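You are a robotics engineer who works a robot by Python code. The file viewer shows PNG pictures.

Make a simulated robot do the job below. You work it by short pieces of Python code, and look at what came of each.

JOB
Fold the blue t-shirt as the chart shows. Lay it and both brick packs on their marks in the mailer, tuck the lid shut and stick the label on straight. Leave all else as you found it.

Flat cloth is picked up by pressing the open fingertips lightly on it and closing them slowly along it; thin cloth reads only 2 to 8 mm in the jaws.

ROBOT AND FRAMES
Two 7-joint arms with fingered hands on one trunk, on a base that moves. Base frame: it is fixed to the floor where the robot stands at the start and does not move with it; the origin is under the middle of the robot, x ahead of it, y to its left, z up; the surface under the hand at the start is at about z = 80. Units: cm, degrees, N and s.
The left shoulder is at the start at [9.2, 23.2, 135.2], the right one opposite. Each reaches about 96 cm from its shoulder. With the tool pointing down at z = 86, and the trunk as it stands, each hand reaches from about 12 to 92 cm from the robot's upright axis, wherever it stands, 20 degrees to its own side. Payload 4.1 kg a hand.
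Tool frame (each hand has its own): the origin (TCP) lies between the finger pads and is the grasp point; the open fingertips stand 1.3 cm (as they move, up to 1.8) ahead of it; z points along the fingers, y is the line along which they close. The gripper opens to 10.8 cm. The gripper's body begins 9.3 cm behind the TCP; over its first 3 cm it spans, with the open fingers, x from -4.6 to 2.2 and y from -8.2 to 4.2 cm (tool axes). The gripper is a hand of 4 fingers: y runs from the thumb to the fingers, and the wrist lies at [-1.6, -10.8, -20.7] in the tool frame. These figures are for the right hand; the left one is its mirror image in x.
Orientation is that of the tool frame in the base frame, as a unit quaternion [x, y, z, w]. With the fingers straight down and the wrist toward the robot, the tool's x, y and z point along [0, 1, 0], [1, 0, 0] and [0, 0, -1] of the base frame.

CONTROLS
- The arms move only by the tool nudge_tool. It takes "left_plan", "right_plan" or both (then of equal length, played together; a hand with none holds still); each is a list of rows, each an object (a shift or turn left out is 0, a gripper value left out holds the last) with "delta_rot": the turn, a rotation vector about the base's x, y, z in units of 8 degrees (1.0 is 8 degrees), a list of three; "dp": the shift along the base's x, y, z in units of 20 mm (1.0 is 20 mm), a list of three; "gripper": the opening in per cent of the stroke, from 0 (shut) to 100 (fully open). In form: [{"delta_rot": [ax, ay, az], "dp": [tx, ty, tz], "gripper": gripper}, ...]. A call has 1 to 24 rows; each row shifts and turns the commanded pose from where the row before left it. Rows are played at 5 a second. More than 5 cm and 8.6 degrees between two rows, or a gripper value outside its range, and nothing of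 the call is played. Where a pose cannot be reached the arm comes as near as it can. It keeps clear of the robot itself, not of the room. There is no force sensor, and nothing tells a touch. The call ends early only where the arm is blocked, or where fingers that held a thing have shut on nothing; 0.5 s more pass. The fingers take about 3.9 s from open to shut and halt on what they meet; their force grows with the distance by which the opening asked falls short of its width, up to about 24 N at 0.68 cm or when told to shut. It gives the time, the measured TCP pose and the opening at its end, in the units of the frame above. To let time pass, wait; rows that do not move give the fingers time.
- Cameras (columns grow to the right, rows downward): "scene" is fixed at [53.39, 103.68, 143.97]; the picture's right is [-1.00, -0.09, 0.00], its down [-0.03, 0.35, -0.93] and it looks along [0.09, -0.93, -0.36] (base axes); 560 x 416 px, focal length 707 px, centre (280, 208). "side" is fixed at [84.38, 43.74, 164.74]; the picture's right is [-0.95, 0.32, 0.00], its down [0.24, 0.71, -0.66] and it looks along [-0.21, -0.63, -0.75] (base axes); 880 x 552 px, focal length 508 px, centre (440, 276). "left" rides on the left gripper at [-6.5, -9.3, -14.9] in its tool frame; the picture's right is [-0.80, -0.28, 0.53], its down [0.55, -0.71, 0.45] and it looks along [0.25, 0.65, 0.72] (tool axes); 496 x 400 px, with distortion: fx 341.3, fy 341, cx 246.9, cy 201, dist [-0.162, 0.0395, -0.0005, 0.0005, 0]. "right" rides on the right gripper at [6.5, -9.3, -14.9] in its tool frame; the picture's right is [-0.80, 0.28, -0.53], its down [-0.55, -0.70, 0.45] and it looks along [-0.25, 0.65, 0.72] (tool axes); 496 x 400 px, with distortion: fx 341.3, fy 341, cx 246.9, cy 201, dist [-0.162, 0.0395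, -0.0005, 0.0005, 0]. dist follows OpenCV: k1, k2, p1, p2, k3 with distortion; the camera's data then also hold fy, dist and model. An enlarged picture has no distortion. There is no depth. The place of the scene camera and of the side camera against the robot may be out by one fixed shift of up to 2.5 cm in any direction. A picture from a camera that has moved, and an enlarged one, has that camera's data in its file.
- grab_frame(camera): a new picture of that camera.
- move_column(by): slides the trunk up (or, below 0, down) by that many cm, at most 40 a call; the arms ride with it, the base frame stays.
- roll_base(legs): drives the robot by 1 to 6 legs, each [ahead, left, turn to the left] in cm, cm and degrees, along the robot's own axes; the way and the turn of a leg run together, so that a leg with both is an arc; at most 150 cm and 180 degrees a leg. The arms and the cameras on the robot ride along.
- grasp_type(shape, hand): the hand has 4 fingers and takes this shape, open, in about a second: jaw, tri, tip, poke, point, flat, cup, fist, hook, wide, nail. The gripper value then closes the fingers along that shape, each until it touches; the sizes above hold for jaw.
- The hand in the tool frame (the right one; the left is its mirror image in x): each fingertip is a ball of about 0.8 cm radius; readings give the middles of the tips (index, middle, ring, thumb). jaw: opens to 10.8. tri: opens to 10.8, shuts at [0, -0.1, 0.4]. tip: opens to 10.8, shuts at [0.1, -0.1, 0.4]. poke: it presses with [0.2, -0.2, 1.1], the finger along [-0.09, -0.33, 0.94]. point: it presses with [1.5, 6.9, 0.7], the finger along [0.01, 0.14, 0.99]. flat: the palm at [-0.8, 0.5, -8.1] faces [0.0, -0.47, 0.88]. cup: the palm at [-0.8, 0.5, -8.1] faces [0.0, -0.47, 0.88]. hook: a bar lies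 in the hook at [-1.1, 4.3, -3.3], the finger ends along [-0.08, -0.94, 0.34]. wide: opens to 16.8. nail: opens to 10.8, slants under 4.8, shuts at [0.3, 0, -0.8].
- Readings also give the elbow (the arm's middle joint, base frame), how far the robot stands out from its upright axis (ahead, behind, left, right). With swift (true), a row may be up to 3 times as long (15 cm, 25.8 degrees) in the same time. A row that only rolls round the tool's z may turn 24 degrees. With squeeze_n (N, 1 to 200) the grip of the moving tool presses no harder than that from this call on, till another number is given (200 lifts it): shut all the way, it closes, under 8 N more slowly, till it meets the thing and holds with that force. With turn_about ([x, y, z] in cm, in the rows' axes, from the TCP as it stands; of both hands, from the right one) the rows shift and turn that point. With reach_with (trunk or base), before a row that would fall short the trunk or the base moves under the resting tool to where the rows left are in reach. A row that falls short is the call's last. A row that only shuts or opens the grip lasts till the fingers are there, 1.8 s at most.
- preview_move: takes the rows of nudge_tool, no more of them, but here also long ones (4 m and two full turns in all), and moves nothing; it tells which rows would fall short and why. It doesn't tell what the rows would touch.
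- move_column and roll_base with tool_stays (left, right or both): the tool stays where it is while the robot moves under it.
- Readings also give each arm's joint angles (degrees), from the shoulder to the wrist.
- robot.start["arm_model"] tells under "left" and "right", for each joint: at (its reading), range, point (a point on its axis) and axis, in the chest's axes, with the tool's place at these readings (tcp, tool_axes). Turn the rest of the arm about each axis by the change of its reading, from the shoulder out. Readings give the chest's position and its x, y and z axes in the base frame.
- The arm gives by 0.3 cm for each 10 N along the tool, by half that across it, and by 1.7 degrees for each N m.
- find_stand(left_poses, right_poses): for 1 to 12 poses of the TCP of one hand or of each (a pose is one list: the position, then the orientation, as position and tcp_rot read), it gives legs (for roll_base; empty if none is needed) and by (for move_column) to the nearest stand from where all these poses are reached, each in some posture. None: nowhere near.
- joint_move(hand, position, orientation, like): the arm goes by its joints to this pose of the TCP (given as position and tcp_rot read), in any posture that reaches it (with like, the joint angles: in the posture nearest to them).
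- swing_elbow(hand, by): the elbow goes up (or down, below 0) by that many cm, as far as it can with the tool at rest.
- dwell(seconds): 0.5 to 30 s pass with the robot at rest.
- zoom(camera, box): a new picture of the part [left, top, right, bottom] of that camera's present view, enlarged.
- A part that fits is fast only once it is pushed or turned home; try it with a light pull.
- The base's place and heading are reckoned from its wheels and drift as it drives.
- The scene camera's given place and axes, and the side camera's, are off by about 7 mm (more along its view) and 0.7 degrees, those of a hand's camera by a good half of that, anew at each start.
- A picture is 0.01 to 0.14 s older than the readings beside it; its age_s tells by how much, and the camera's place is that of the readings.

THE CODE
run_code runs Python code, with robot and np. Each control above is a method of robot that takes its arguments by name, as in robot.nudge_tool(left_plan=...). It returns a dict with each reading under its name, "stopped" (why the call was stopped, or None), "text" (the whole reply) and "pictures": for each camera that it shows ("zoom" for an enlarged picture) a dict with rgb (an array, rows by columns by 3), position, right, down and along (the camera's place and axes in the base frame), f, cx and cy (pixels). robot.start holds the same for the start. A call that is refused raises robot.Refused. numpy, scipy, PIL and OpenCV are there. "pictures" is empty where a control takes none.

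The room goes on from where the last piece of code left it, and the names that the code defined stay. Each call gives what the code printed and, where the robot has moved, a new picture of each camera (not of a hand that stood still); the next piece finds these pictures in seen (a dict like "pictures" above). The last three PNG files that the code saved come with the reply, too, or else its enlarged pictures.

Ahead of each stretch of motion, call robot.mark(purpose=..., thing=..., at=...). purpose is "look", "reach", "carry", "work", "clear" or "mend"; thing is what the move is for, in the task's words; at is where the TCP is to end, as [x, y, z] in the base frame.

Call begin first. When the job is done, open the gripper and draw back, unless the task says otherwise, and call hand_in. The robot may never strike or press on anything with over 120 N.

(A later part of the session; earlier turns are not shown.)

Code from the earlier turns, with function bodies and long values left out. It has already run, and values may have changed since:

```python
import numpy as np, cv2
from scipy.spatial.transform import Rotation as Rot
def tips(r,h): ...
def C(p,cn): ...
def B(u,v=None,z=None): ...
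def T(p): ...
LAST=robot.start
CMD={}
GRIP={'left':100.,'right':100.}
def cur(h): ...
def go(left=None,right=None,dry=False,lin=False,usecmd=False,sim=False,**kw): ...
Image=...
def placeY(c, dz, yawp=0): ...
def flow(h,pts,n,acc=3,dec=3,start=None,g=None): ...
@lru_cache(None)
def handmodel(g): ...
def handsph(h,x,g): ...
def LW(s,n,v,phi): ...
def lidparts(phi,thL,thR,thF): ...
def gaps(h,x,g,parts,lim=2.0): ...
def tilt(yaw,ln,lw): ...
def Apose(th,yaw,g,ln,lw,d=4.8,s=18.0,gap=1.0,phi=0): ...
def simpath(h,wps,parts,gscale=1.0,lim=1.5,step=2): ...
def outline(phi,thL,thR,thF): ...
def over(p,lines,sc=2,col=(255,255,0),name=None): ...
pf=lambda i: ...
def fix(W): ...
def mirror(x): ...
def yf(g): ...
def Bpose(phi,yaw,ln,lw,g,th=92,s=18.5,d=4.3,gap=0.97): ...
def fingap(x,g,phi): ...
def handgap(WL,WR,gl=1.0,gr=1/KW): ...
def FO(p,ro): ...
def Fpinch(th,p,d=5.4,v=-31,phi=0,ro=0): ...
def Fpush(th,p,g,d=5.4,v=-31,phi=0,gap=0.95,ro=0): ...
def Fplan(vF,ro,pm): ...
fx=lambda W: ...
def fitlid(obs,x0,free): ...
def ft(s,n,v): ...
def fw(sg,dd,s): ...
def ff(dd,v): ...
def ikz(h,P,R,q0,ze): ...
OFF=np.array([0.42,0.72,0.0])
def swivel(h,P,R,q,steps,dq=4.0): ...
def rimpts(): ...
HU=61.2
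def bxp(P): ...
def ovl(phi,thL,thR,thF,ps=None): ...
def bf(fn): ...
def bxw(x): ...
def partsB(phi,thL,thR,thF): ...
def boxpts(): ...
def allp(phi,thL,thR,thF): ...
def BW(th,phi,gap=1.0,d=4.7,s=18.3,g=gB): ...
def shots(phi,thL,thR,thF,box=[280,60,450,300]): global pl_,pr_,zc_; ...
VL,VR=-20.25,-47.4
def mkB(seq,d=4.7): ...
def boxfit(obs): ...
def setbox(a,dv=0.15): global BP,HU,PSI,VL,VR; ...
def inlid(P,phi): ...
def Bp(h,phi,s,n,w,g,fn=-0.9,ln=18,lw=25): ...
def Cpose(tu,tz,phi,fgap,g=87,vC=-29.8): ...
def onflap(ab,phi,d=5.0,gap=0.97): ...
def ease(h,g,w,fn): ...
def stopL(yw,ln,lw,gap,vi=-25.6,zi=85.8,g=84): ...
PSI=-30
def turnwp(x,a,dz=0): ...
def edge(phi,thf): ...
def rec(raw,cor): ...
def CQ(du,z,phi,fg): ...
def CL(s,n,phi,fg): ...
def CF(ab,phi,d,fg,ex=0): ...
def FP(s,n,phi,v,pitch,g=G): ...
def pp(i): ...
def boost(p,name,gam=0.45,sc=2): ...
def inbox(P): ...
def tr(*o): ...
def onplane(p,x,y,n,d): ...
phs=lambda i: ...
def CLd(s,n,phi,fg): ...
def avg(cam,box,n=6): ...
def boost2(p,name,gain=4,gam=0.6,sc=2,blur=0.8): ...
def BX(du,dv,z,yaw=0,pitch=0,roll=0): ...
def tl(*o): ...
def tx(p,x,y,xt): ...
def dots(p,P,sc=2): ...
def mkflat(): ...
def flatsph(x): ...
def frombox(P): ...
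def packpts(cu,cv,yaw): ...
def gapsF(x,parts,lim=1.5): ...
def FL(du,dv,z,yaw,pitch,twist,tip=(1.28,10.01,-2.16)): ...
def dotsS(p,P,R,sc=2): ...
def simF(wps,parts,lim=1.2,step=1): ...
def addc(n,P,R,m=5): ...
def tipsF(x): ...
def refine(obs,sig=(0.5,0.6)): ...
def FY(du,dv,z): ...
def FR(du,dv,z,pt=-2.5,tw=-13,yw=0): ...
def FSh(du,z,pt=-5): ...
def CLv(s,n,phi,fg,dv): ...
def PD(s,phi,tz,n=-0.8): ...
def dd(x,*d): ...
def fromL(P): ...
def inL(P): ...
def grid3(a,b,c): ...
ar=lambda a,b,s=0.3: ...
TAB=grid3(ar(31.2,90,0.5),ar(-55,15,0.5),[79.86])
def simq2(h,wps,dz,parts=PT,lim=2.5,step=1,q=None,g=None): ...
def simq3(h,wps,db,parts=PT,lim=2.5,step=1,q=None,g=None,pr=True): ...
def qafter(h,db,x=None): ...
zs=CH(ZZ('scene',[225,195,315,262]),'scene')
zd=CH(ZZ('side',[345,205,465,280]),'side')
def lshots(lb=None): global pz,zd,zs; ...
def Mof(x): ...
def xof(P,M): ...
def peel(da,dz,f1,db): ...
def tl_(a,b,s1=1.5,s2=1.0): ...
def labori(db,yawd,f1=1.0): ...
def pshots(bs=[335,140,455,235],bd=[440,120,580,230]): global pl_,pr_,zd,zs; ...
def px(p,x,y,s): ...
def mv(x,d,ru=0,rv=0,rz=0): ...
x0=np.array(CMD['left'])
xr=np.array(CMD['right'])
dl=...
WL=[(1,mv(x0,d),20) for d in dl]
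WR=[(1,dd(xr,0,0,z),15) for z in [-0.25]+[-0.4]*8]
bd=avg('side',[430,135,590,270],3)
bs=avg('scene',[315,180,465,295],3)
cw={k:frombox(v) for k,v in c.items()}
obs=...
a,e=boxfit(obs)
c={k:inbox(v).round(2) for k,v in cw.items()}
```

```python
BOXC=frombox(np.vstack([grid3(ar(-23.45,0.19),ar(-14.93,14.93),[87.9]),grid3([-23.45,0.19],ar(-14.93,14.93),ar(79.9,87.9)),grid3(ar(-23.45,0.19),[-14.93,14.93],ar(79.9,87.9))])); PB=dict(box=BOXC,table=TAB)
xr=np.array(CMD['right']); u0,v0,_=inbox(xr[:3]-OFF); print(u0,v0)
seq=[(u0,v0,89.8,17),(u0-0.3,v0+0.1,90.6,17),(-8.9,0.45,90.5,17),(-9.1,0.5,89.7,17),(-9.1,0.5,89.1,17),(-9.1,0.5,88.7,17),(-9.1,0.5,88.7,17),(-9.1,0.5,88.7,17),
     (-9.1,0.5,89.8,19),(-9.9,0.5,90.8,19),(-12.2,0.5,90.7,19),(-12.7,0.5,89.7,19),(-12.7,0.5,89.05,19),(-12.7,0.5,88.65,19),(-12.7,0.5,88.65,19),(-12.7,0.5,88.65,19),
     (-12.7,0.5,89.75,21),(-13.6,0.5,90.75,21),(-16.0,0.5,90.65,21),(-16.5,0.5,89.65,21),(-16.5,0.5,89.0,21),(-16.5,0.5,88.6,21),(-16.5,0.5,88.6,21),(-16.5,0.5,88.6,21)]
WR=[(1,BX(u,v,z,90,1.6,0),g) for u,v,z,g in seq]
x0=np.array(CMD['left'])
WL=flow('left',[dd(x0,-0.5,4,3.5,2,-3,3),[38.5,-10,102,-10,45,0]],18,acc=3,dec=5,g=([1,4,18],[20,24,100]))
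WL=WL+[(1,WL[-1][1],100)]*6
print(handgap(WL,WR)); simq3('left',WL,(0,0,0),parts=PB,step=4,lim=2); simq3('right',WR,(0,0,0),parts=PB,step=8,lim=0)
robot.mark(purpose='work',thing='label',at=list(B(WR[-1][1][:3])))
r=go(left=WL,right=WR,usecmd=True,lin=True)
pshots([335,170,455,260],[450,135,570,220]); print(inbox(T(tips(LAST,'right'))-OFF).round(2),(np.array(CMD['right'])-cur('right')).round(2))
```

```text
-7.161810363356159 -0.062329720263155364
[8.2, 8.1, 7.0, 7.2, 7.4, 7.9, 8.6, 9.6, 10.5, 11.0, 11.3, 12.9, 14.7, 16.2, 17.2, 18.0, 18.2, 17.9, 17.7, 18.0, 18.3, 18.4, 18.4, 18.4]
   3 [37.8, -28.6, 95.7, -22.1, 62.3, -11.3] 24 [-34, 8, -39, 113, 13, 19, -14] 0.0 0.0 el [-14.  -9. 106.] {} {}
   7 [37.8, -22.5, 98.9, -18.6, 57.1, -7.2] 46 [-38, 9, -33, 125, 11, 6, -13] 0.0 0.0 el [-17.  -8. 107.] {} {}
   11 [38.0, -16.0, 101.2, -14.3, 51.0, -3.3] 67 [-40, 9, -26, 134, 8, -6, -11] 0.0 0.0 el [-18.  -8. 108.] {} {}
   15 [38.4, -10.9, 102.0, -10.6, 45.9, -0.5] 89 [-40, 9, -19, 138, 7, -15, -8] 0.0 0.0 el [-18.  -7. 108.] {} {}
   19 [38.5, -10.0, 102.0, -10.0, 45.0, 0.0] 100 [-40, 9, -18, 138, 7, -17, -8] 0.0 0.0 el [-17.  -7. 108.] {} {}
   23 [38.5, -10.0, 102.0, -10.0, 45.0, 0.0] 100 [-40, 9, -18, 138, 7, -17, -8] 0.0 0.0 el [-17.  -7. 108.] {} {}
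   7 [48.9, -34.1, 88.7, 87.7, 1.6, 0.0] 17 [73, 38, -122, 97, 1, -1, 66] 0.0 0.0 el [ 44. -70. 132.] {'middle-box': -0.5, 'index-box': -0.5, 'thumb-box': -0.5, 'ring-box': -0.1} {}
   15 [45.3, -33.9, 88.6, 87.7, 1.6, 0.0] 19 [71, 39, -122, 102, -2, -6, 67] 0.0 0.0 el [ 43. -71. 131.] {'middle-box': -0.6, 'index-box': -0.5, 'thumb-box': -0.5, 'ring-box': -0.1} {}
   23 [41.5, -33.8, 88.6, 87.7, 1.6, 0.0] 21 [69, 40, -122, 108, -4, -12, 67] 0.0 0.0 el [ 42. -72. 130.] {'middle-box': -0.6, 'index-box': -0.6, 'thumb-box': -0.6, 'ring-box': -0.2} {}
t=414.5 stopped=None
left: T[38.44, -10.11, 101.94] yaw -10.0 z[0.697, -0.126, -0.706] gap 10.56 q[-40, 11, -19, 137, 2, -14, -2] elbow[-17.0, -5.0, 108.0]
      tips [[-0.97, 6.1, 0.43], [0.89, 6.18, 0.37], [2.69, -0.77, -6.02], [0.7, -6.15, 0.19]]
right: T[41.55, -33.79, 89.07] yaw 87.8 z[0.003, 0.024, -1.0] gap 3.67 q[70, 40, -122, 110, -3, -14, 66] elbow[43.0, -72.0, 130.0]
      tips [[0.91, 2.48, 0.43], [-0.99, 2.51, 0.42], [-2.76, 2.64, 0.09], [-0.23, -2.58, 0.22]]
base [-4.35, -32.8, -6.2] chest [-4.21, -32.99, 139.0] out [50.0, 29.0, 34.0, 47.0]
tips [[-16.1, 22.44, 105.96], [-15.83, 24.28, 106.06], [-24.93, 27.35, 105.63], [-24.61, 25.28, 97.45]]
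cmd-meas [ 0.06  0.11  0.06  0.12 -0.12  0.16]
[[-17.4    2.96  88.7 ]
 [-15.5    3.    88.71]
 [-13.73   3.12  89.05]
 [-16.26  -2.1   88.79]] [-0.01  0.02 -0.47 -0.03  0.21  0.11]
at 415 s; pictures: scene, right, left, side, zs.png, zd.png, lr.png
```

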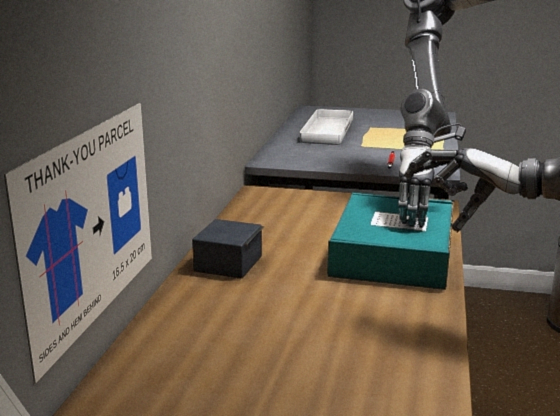

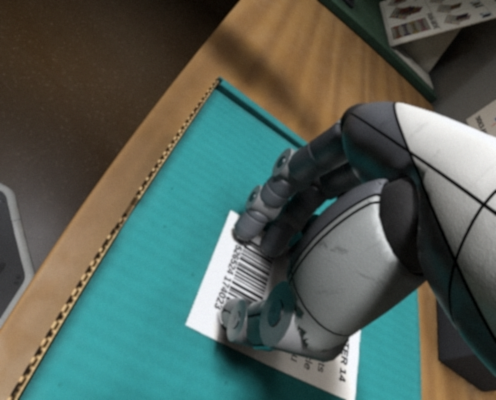

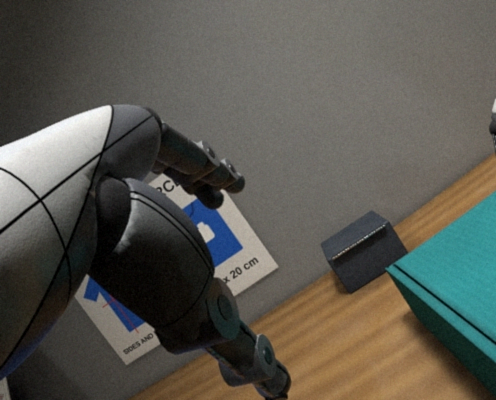

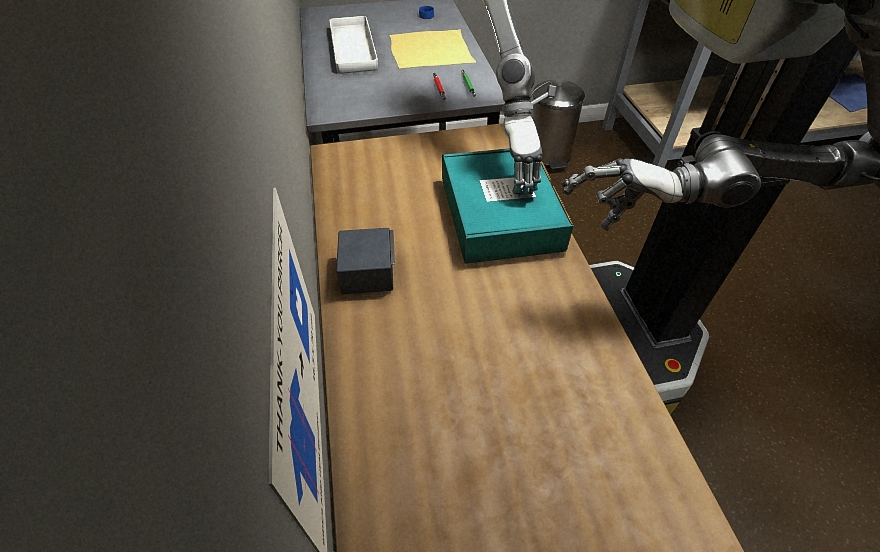

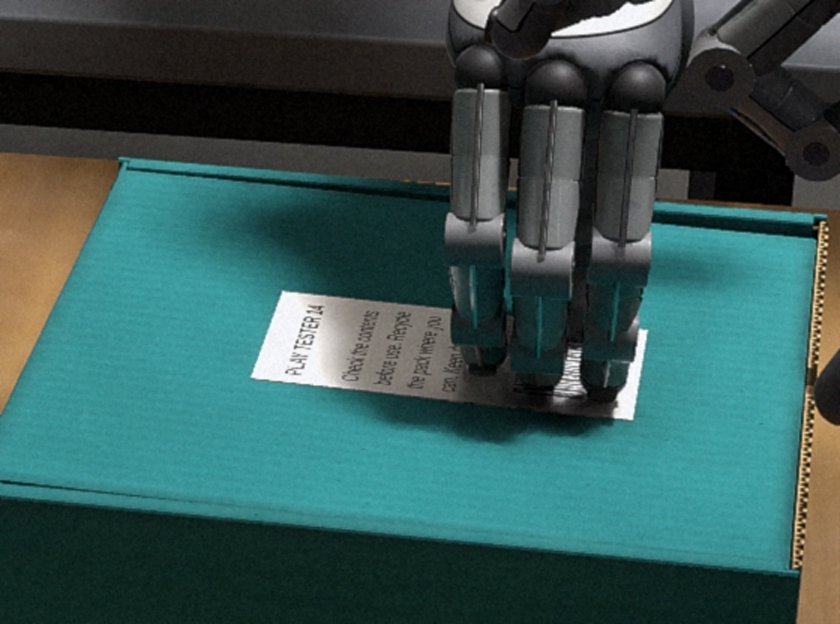

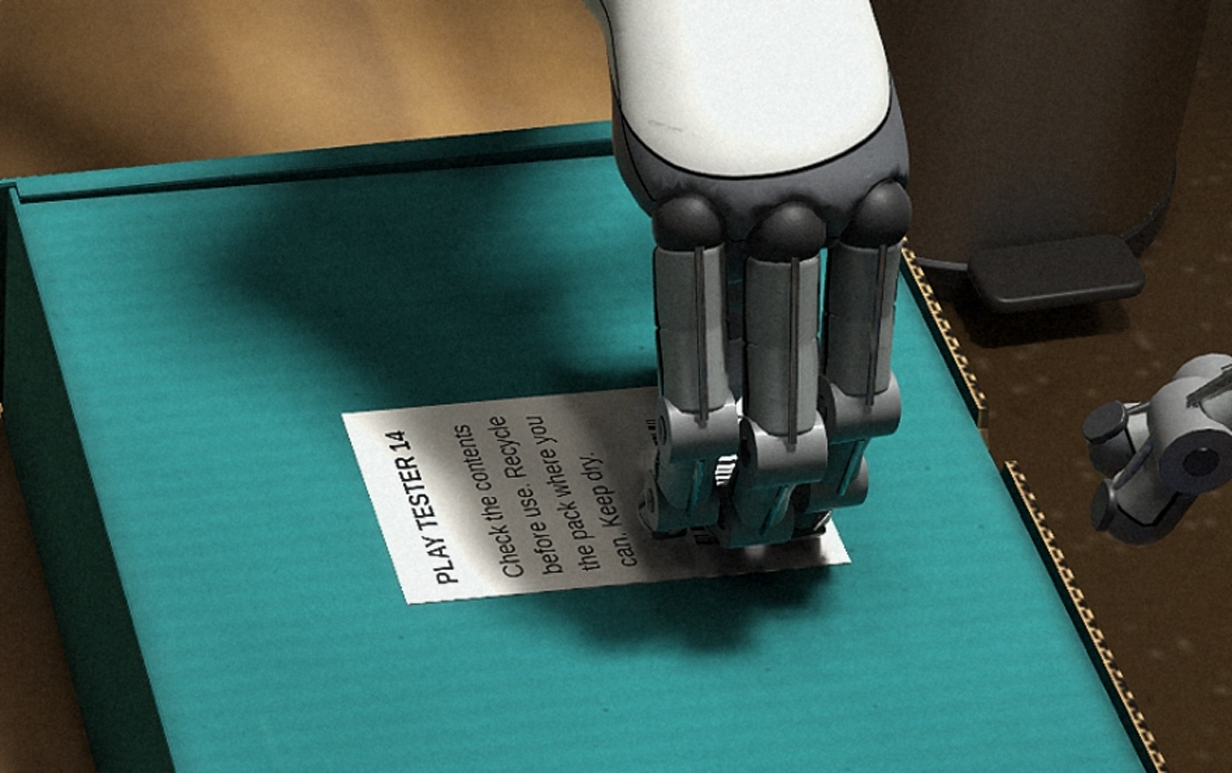

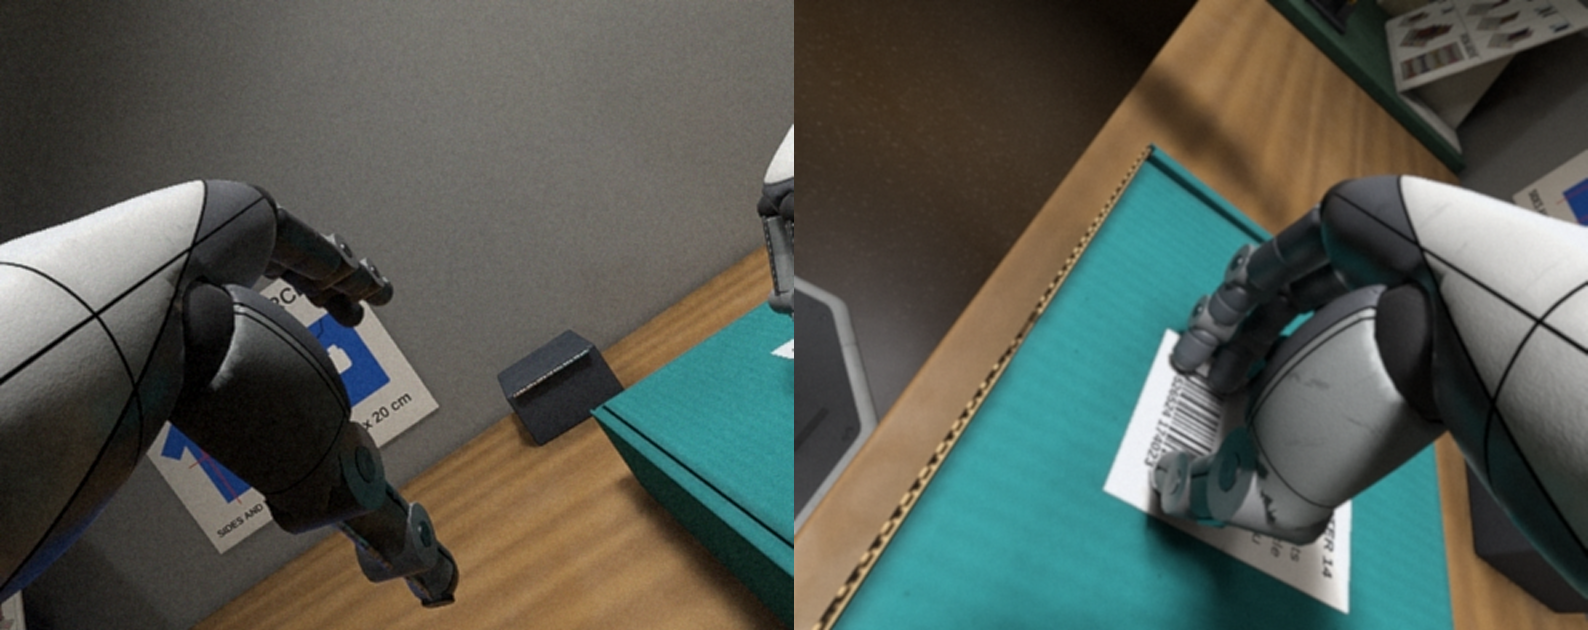

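```python
p=avg('right',[185,275,305,375],5); boost2(p,'b1',1.1,0.8,2)
p=avg('left',[440,130,496,260],5); boost2(p,'b2',1.3,0.7,2)
p=avg('scene',[385,200,440,240],5); boost2(p,'b3',1.5,0.6,2)
```

```text
at 415 s; pictures: b1.png, b2.png, b3.png
```

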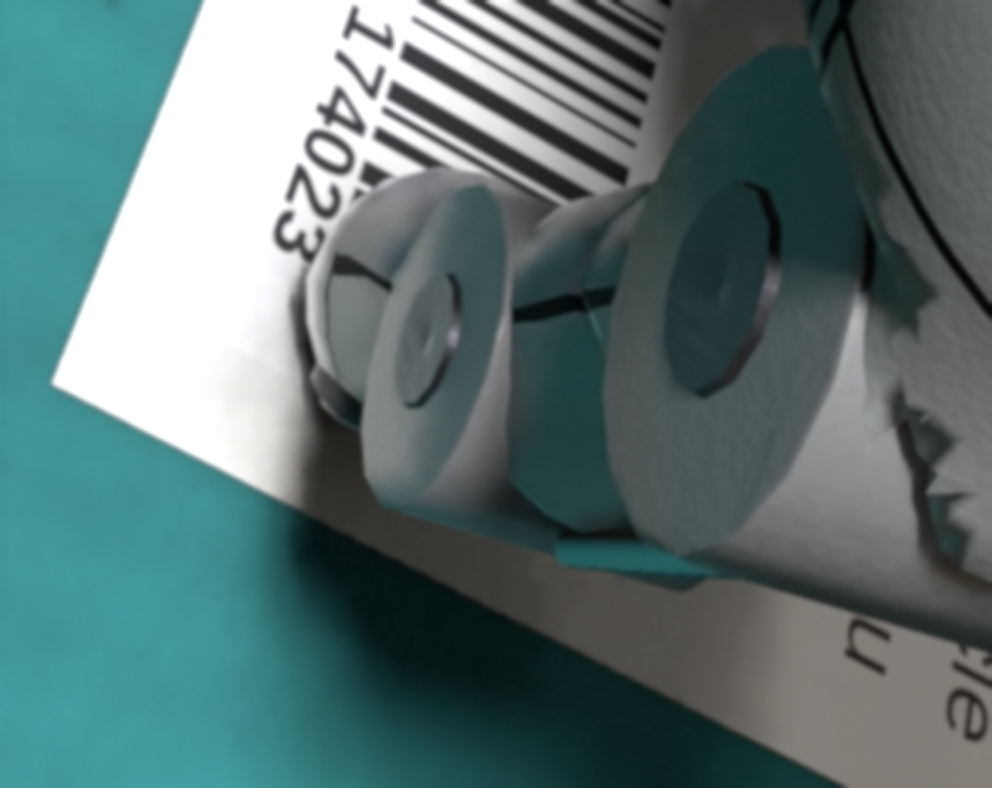

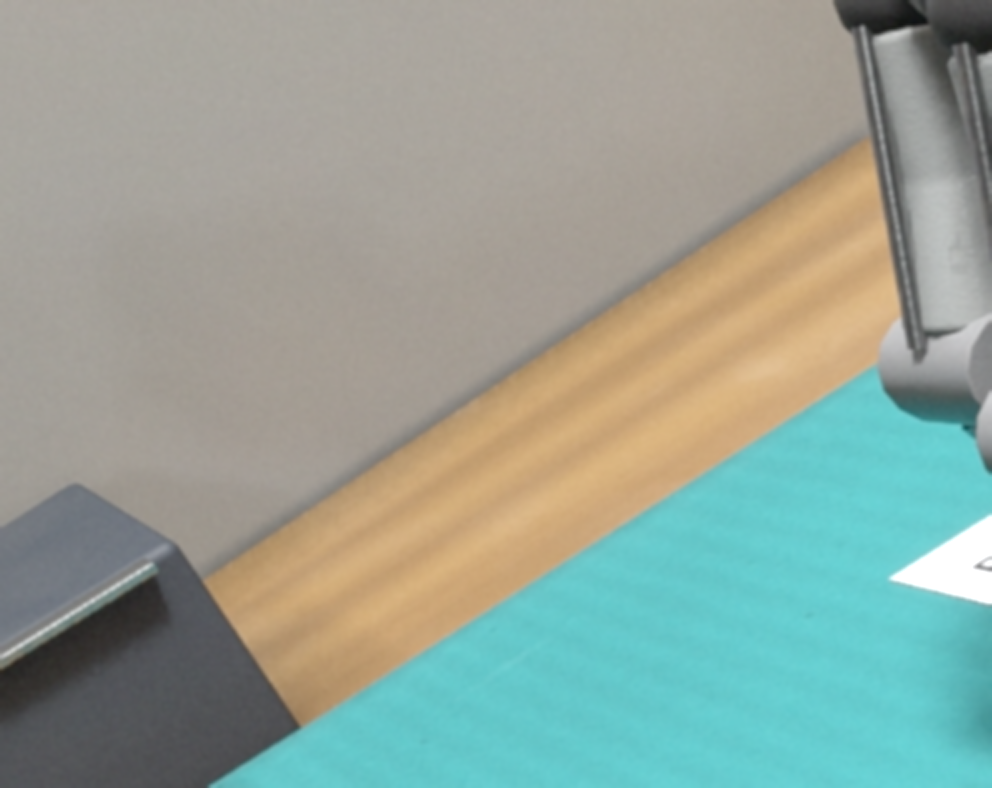

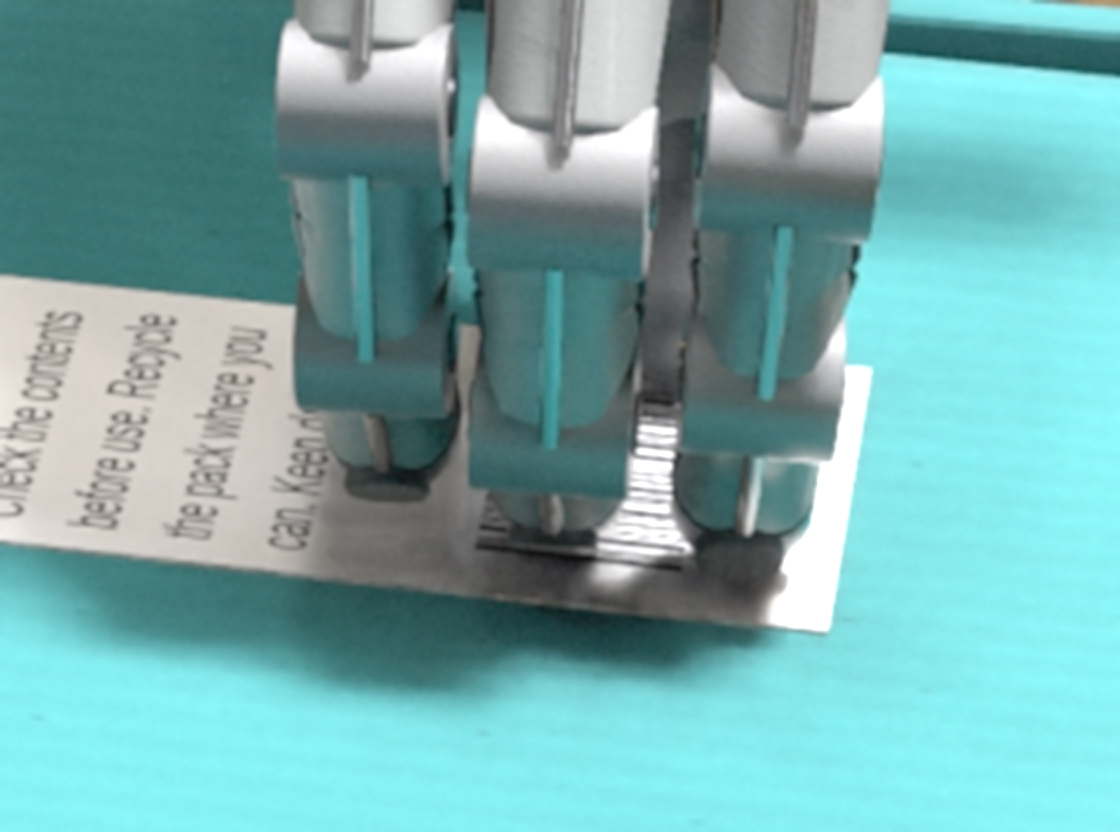

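```python
xr=np.array(CMD['right'])
WR=[(1,dd(xr,0,0,0.5),21),(1,dd(xr,0,0,1.3),24),(1,dd(xr,0,-0.3,2.6),28),(1,dd(xr,0,-1.2,4.0,-1.5),33),(1,dd(xr,0.1,-2.6,5.2,-3.5),38),(1,dd(xr,0.2,-4.0,6.0,-5.5),43),(1,dd(xr,0.2,-4.8,6.4,-6.5),46)]
robot.mark(purpose='clear',thing='label',at=list(B([42,-58,105])))
r=go(right=WR,usecmd=True,lin=True)
zs=avg('scene',[360,200,440,245],4); zd=avg('side',[470,165,550,212],4); pr_=avg('right',[0,0,496,400],3)
boost2(zs,'zs',1.0,0.9,2,0.5); boost2(zd,'zd',1.0,0.9,1.5,0.5); boost2(pr_,'pr',1.0,0.9,2,0.5)
```

```text
t=416.4 stopped=None
left: T[38.47, -10.13, 101.96] yaw -10.0 z[0.698, -0.128, -0.704] gap 10.56 q[-40, 11, -19, 137, 2, -15, -2] elbow[-17.0, -5.0, 108.0]
      tips [[-0.97, 6.1, 0.43], [0.89, 6.18, 0.37], [2.69, -0.77, -6.02], [0.7, -6.15, 0.19]]
right: T[41.75, -38.52, 94.94] yaw 81.3 z[0.008, 0.034, -0.999] gap 7.32 q[74, 51, -123, 120, -5, -17, 71] elbow[41.0, -77.0, 136.0]
      tips [[0.93, 4.34, 0.36], [-0.98, 4.36, 0.39], [-2.77, 4.55, -0.05], [-0.56, -4.4, 0.3]]
base [-4.35, -32.79, -6.2] chest [-4.13, -33.04, 138.96] out [48.0, 29.0, 34.0, 53.0]
at 416 s; pictures: scene, right, side, zs.png, zd.png, pr.png
```

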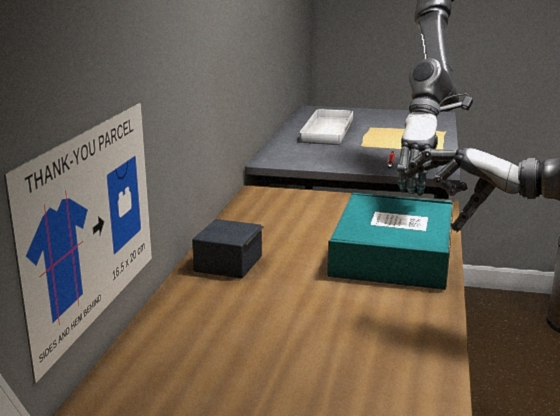

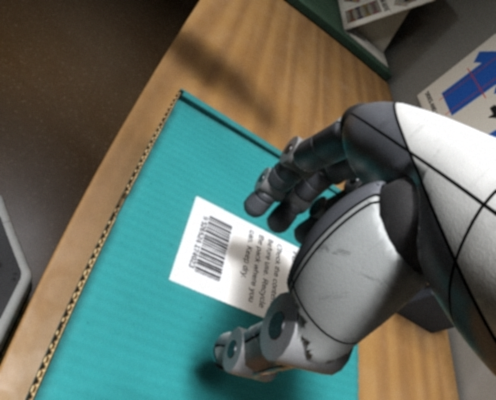

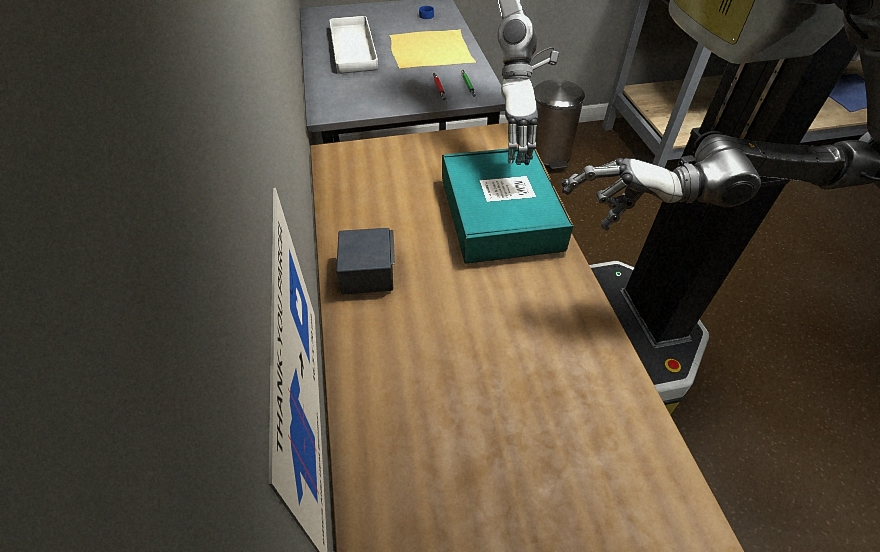

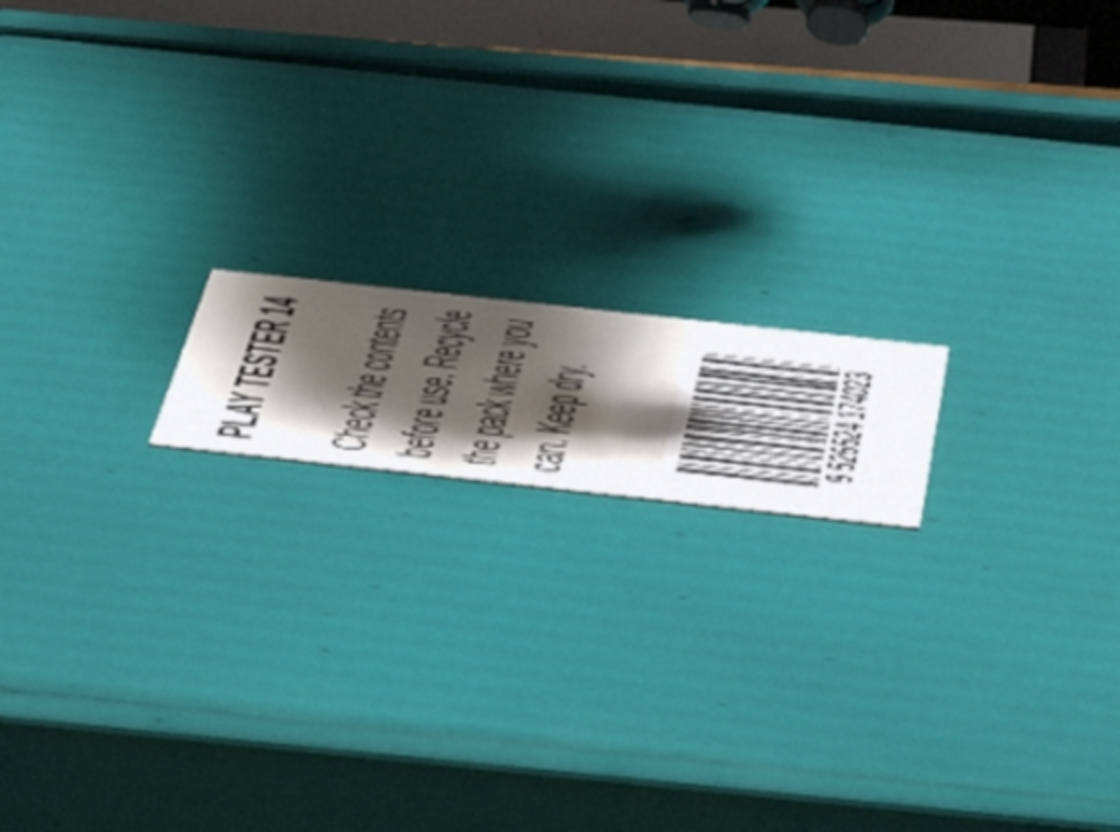

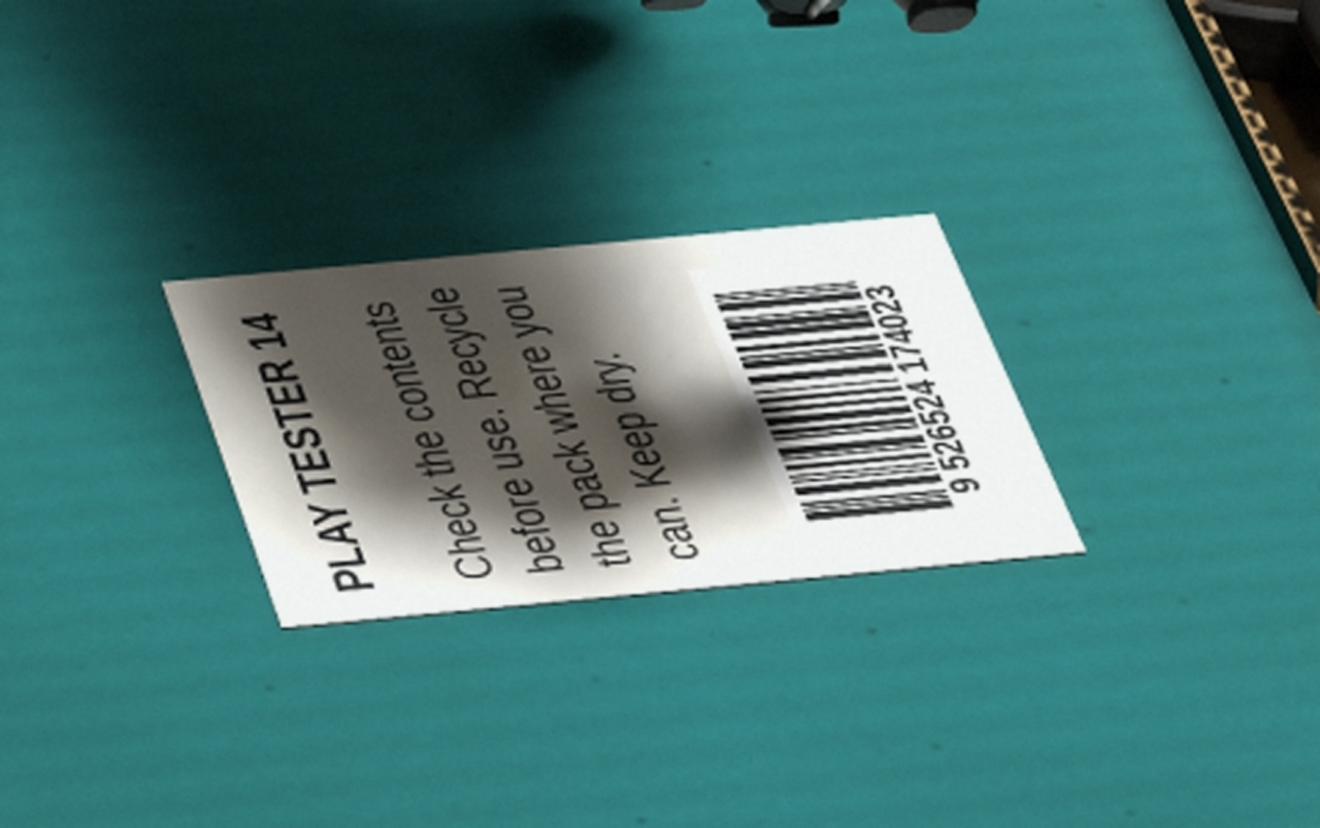

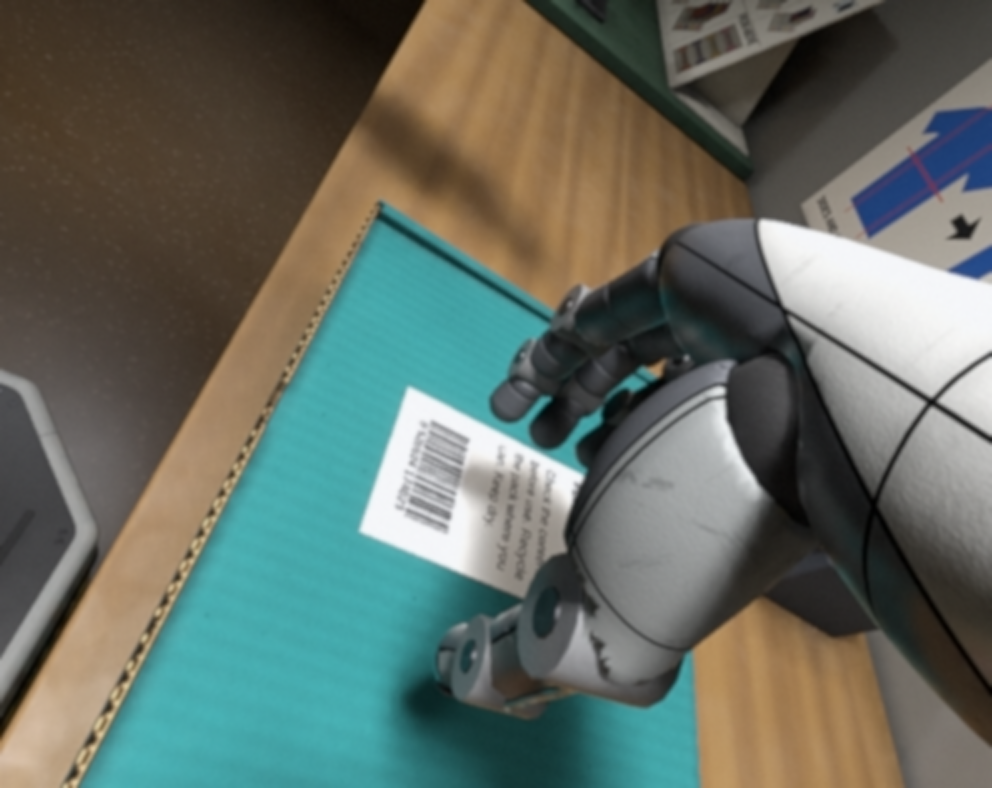

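```python
xe=[42,-57,105,45,8,0]
WR=flow('right',[[42,-47,101,66,4,0],xe],13,acc=2,dec=4,g=([1,13],[50,100]))
simq3('right',WR,(0,0,0),parts=PB,step=4,lim=3)
robot.mark(purpose='clear',thing='mailer',at=list(B(xe[:3])))
r=go(right=WR,usecmd=True,lin=True)
bd=avg('side',[430,135,590,270],3); bs=avg('scene',[315,180,465,295],3)
for p,n in((bd,'bd'),(bs,'bs')):
    q=dict(p); q['rgb']=np.clip((p['rgb']/255*1.0)**0.8*255,0,255).astype(np.uint8); over(q,[],sc=2 if n=='bs' else 1.5,name=n)
s0=robot.start['pictures']
a=np.hstack([s0['side']['rgb'],robot.grab_frame(camera='side')['pictures']['side']['rgb']])
b=np.hstack([s0['scene']['rgb'],robot.grab_frame(camera='scene')['pictures']['scene']['rgb']]); b=cv2.resize(b,(a.shape[1],int(b.shape[0]*a.shape[1]/b.shape[1])))
Image.fromarray(np.vstack([a,b])).save('cmp.png')
```

```text
3 [42.0, -43.8, 99.1, 72.0, 3.0, 0.0] 62 [73, 63, -122, 128, -6, -19, 73] 0.0 0.0 el [ 36. -84. 139.] {} {}
   7 [42.0, -51.5, 103.2, 56.9, 5.7, 0.0] 79 [66, 80, -116, 134, -11, -21, 79] 0.0 0.0 el [ 27. -91. 141.] {} {}
   11 [42.0, -56.6, 104.9, 45.8, 7.8, 0.0] 96 [57, 89, -109, 136, -18, -21, 87] 0.0 0.0 el [ 21. -93. 142.] {} {}
   12 [42.0, -57.0, 105.0, 45.0, 8.0, 0.0] 100 [57, 90, -108, 136, -19, -21, 88] 0.0 0.0 el [ 21. -94. 142.] {} {}
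t=419.6 stopped=None
left: T[38.49, -10.2, 101.96] yaw -10.1 z[0.698, -0.126, -0.705] gap 10.56 q[-40, 11, -19, 137, 2, -15, -2] elbow[-17.0, -5.0, 108.0]
      tips [[-0.97, 6.1, 0.43], [0.89, 6.18, 0.37], [2.69, -0.77, -6.02], [0.7, -6.15, 0.19]]
right: T[42.05, -57.1, 104.95] yaw 44.9 z[0.099, 0.099, -0.99] gap 15.47 q[56, 90, -108, 137, -19, -22, 88] elbow[21.0, -93.0, 142.0]
      tips [[0.94, 8.84, -1.53], [-1.0, 8.69, -1.48], [-2.78, 8.75, -1.78], [-1.07, -8.61, -1.32]]
base [-4.35, -32.8, -6.2] chest [-4.23, -33.13, 139.02] out [51.0, 29.0, 34.0, 69.0]
at 420 s; pictures: scene, right, side, bd.png, bs.png, cmp.png
```

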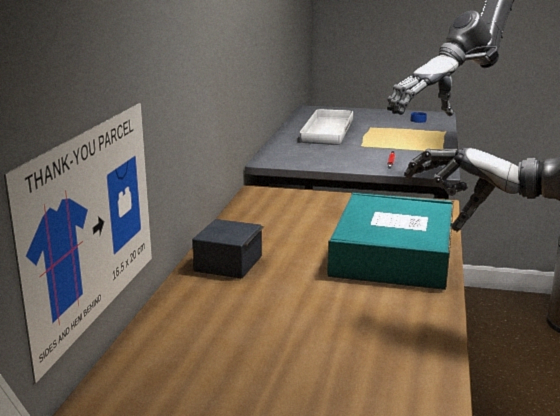

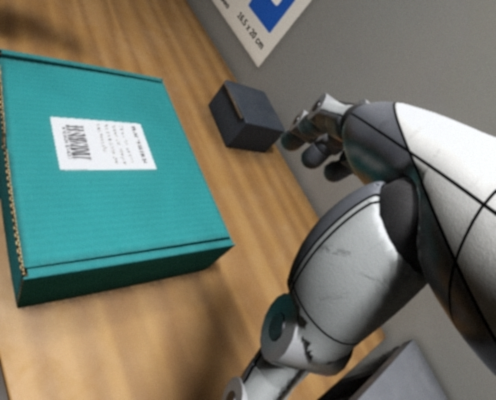

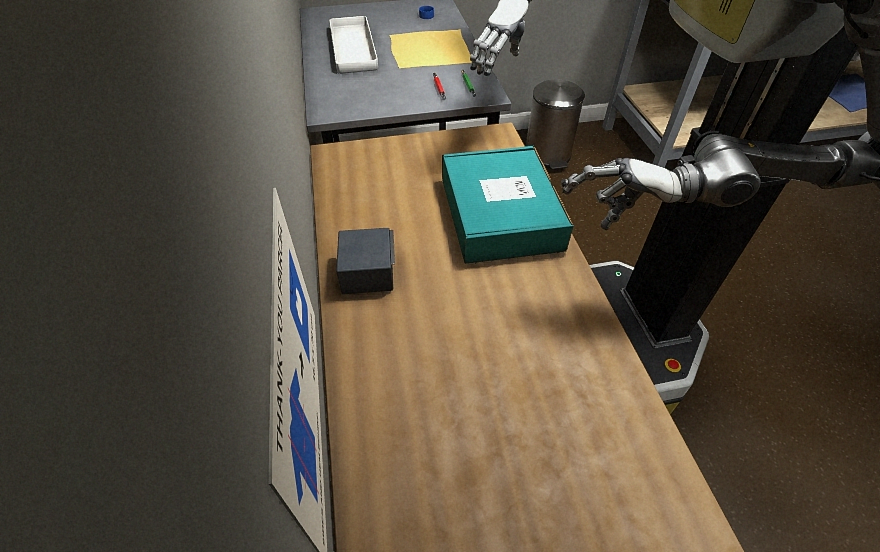

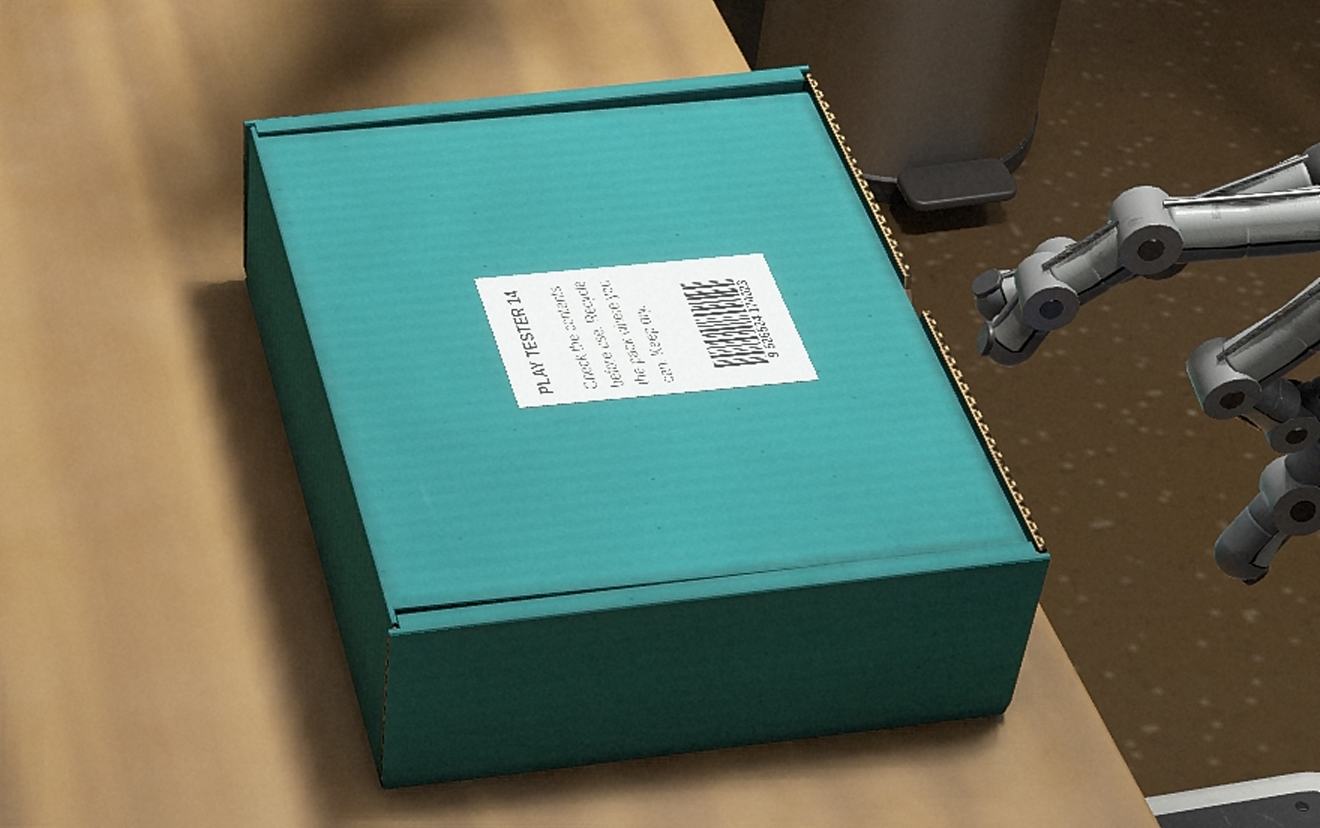

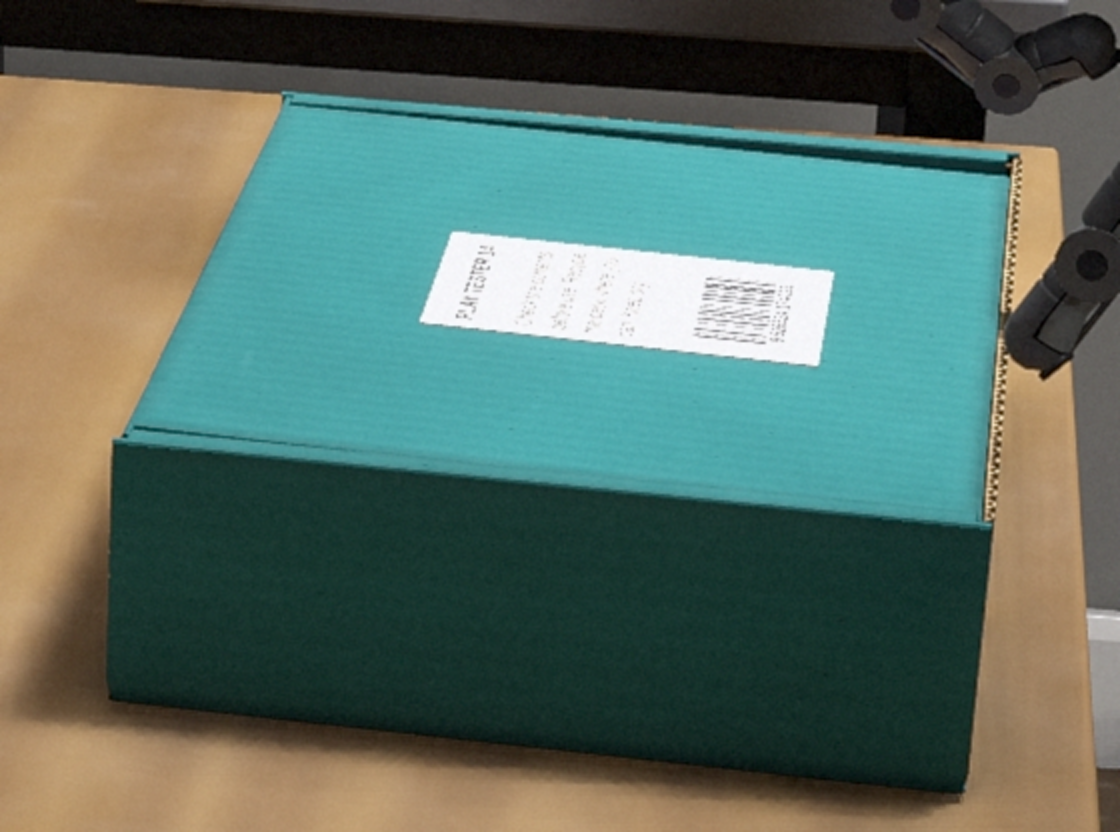

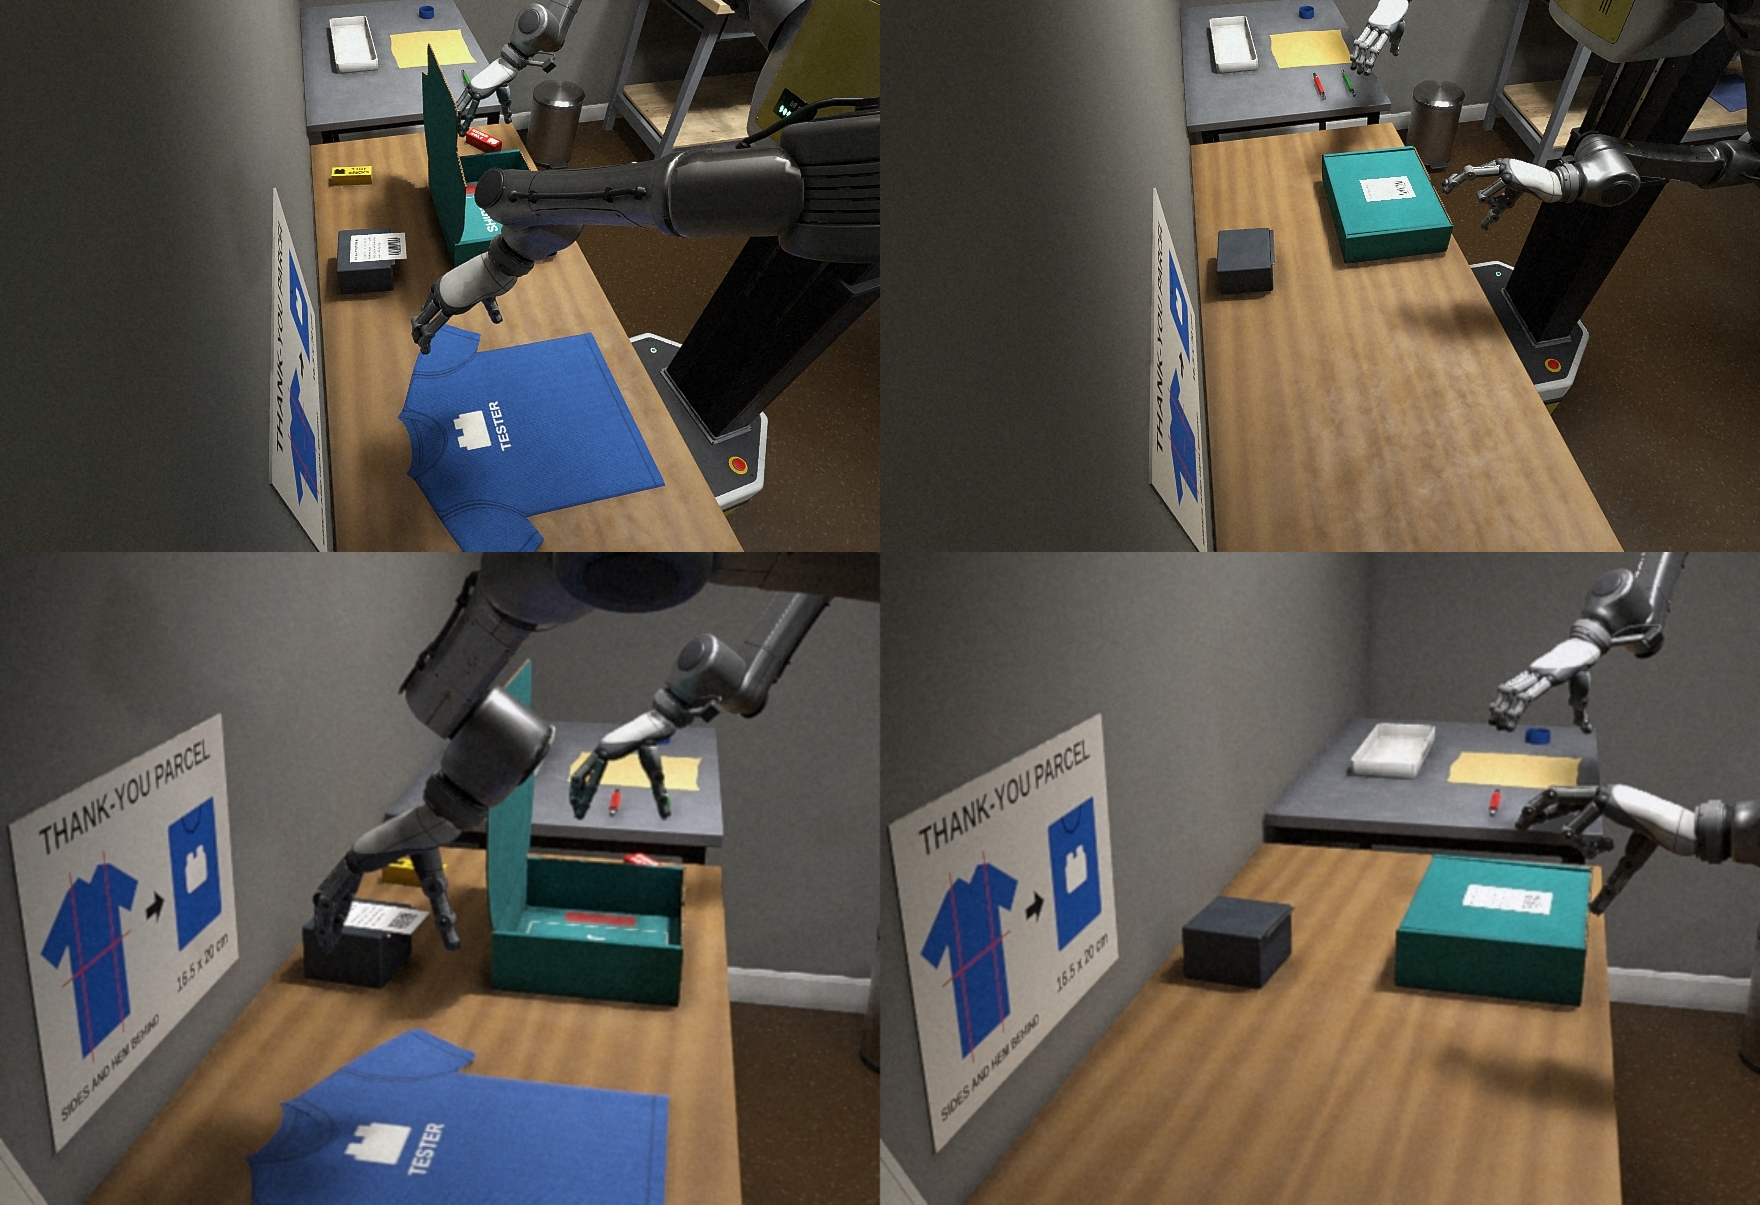

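```python
obs=[px(bd,244,122,1.5)+('RBt',),px(bd,809,66,1.5)+('RFt',),px(bd,388,633,1.5)+('LBt',),px(bd,1049,554,1.5)+('LFt',),px(bs,112,439,2)+('LBt',),px(bs,992,525,2)+('LFt',),px(bs,283,93,2)+('RBt',),px(bs,1021,155,2)+('RFt',)]
a,e=boxfit(obs); setbox(a,0.0); print('now',a,e)
c={k:tr(px(bs,*s,2),px(bd,*d,1.5))[0] for k,s,d in(('farL',(419,322),(520,408)),('farR',(452,231),(474,278)),('freeL',(819,366),(818,379)),('freeR',(834,271),(763,253)))}
print(c)
ax_=(c['farL']+c['farR']-c['freeL']-c['freeR'])/2; print('label angle',np.degrees(np.arctan2(ax_[1],ax_[0])).round(2),'centre',np.mean(list(c.values()),0).round(2))
s0c=C(s0['scene'],'scene'); k=1760/1120
o0=[(s0c,491/k,(932-552)/k,'LBt'),(s0c,683/k,(948-552)/k,'LFt'),(s0c,492/k,(989-552)/k,'LBb'),(s0c,679/k,(1005-552)/k,'LFb'),(s0c,684/k,(868-552)/k,'RFt')]
a0,e0=boxfit(o0); print('start',a0,e0)
cen=lambda a:np.array(a[:2])+Rot.from_euler('z',a[2],degrees=True).apply([-11.6,0,0])[:2]
print('mailer shift',(cen(a)-cen(a0)).round(1),np.linalg.norm(cen(a)-cen(a0)).round(1),'turn',round(a[2]-a0[2],1))
p=avg('right',[0,30,260,320],3); boost2(p,'pr',1.2,0.7,2,0.5)
```

```text
now [ 57.59 -35.64  -2.26] 0.09
{'farL': array([-6.84,  4.34, 88.01]), 'farR': array([-6.81, -3.43, 87.98]), 'freeL': array([-18.32,   4.18,  87.7 ]), 'freeR': array([-18.31,  -3.33,  87.79])}
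label angle 0.15 centre [-12.57   0.44  87.87]
start [ 61.08 -34.38   0.32] 0.21
mailer shift [-3.5 -0.7] 3.6 turn -2.6
at 420 s; pictures: pr.png
```

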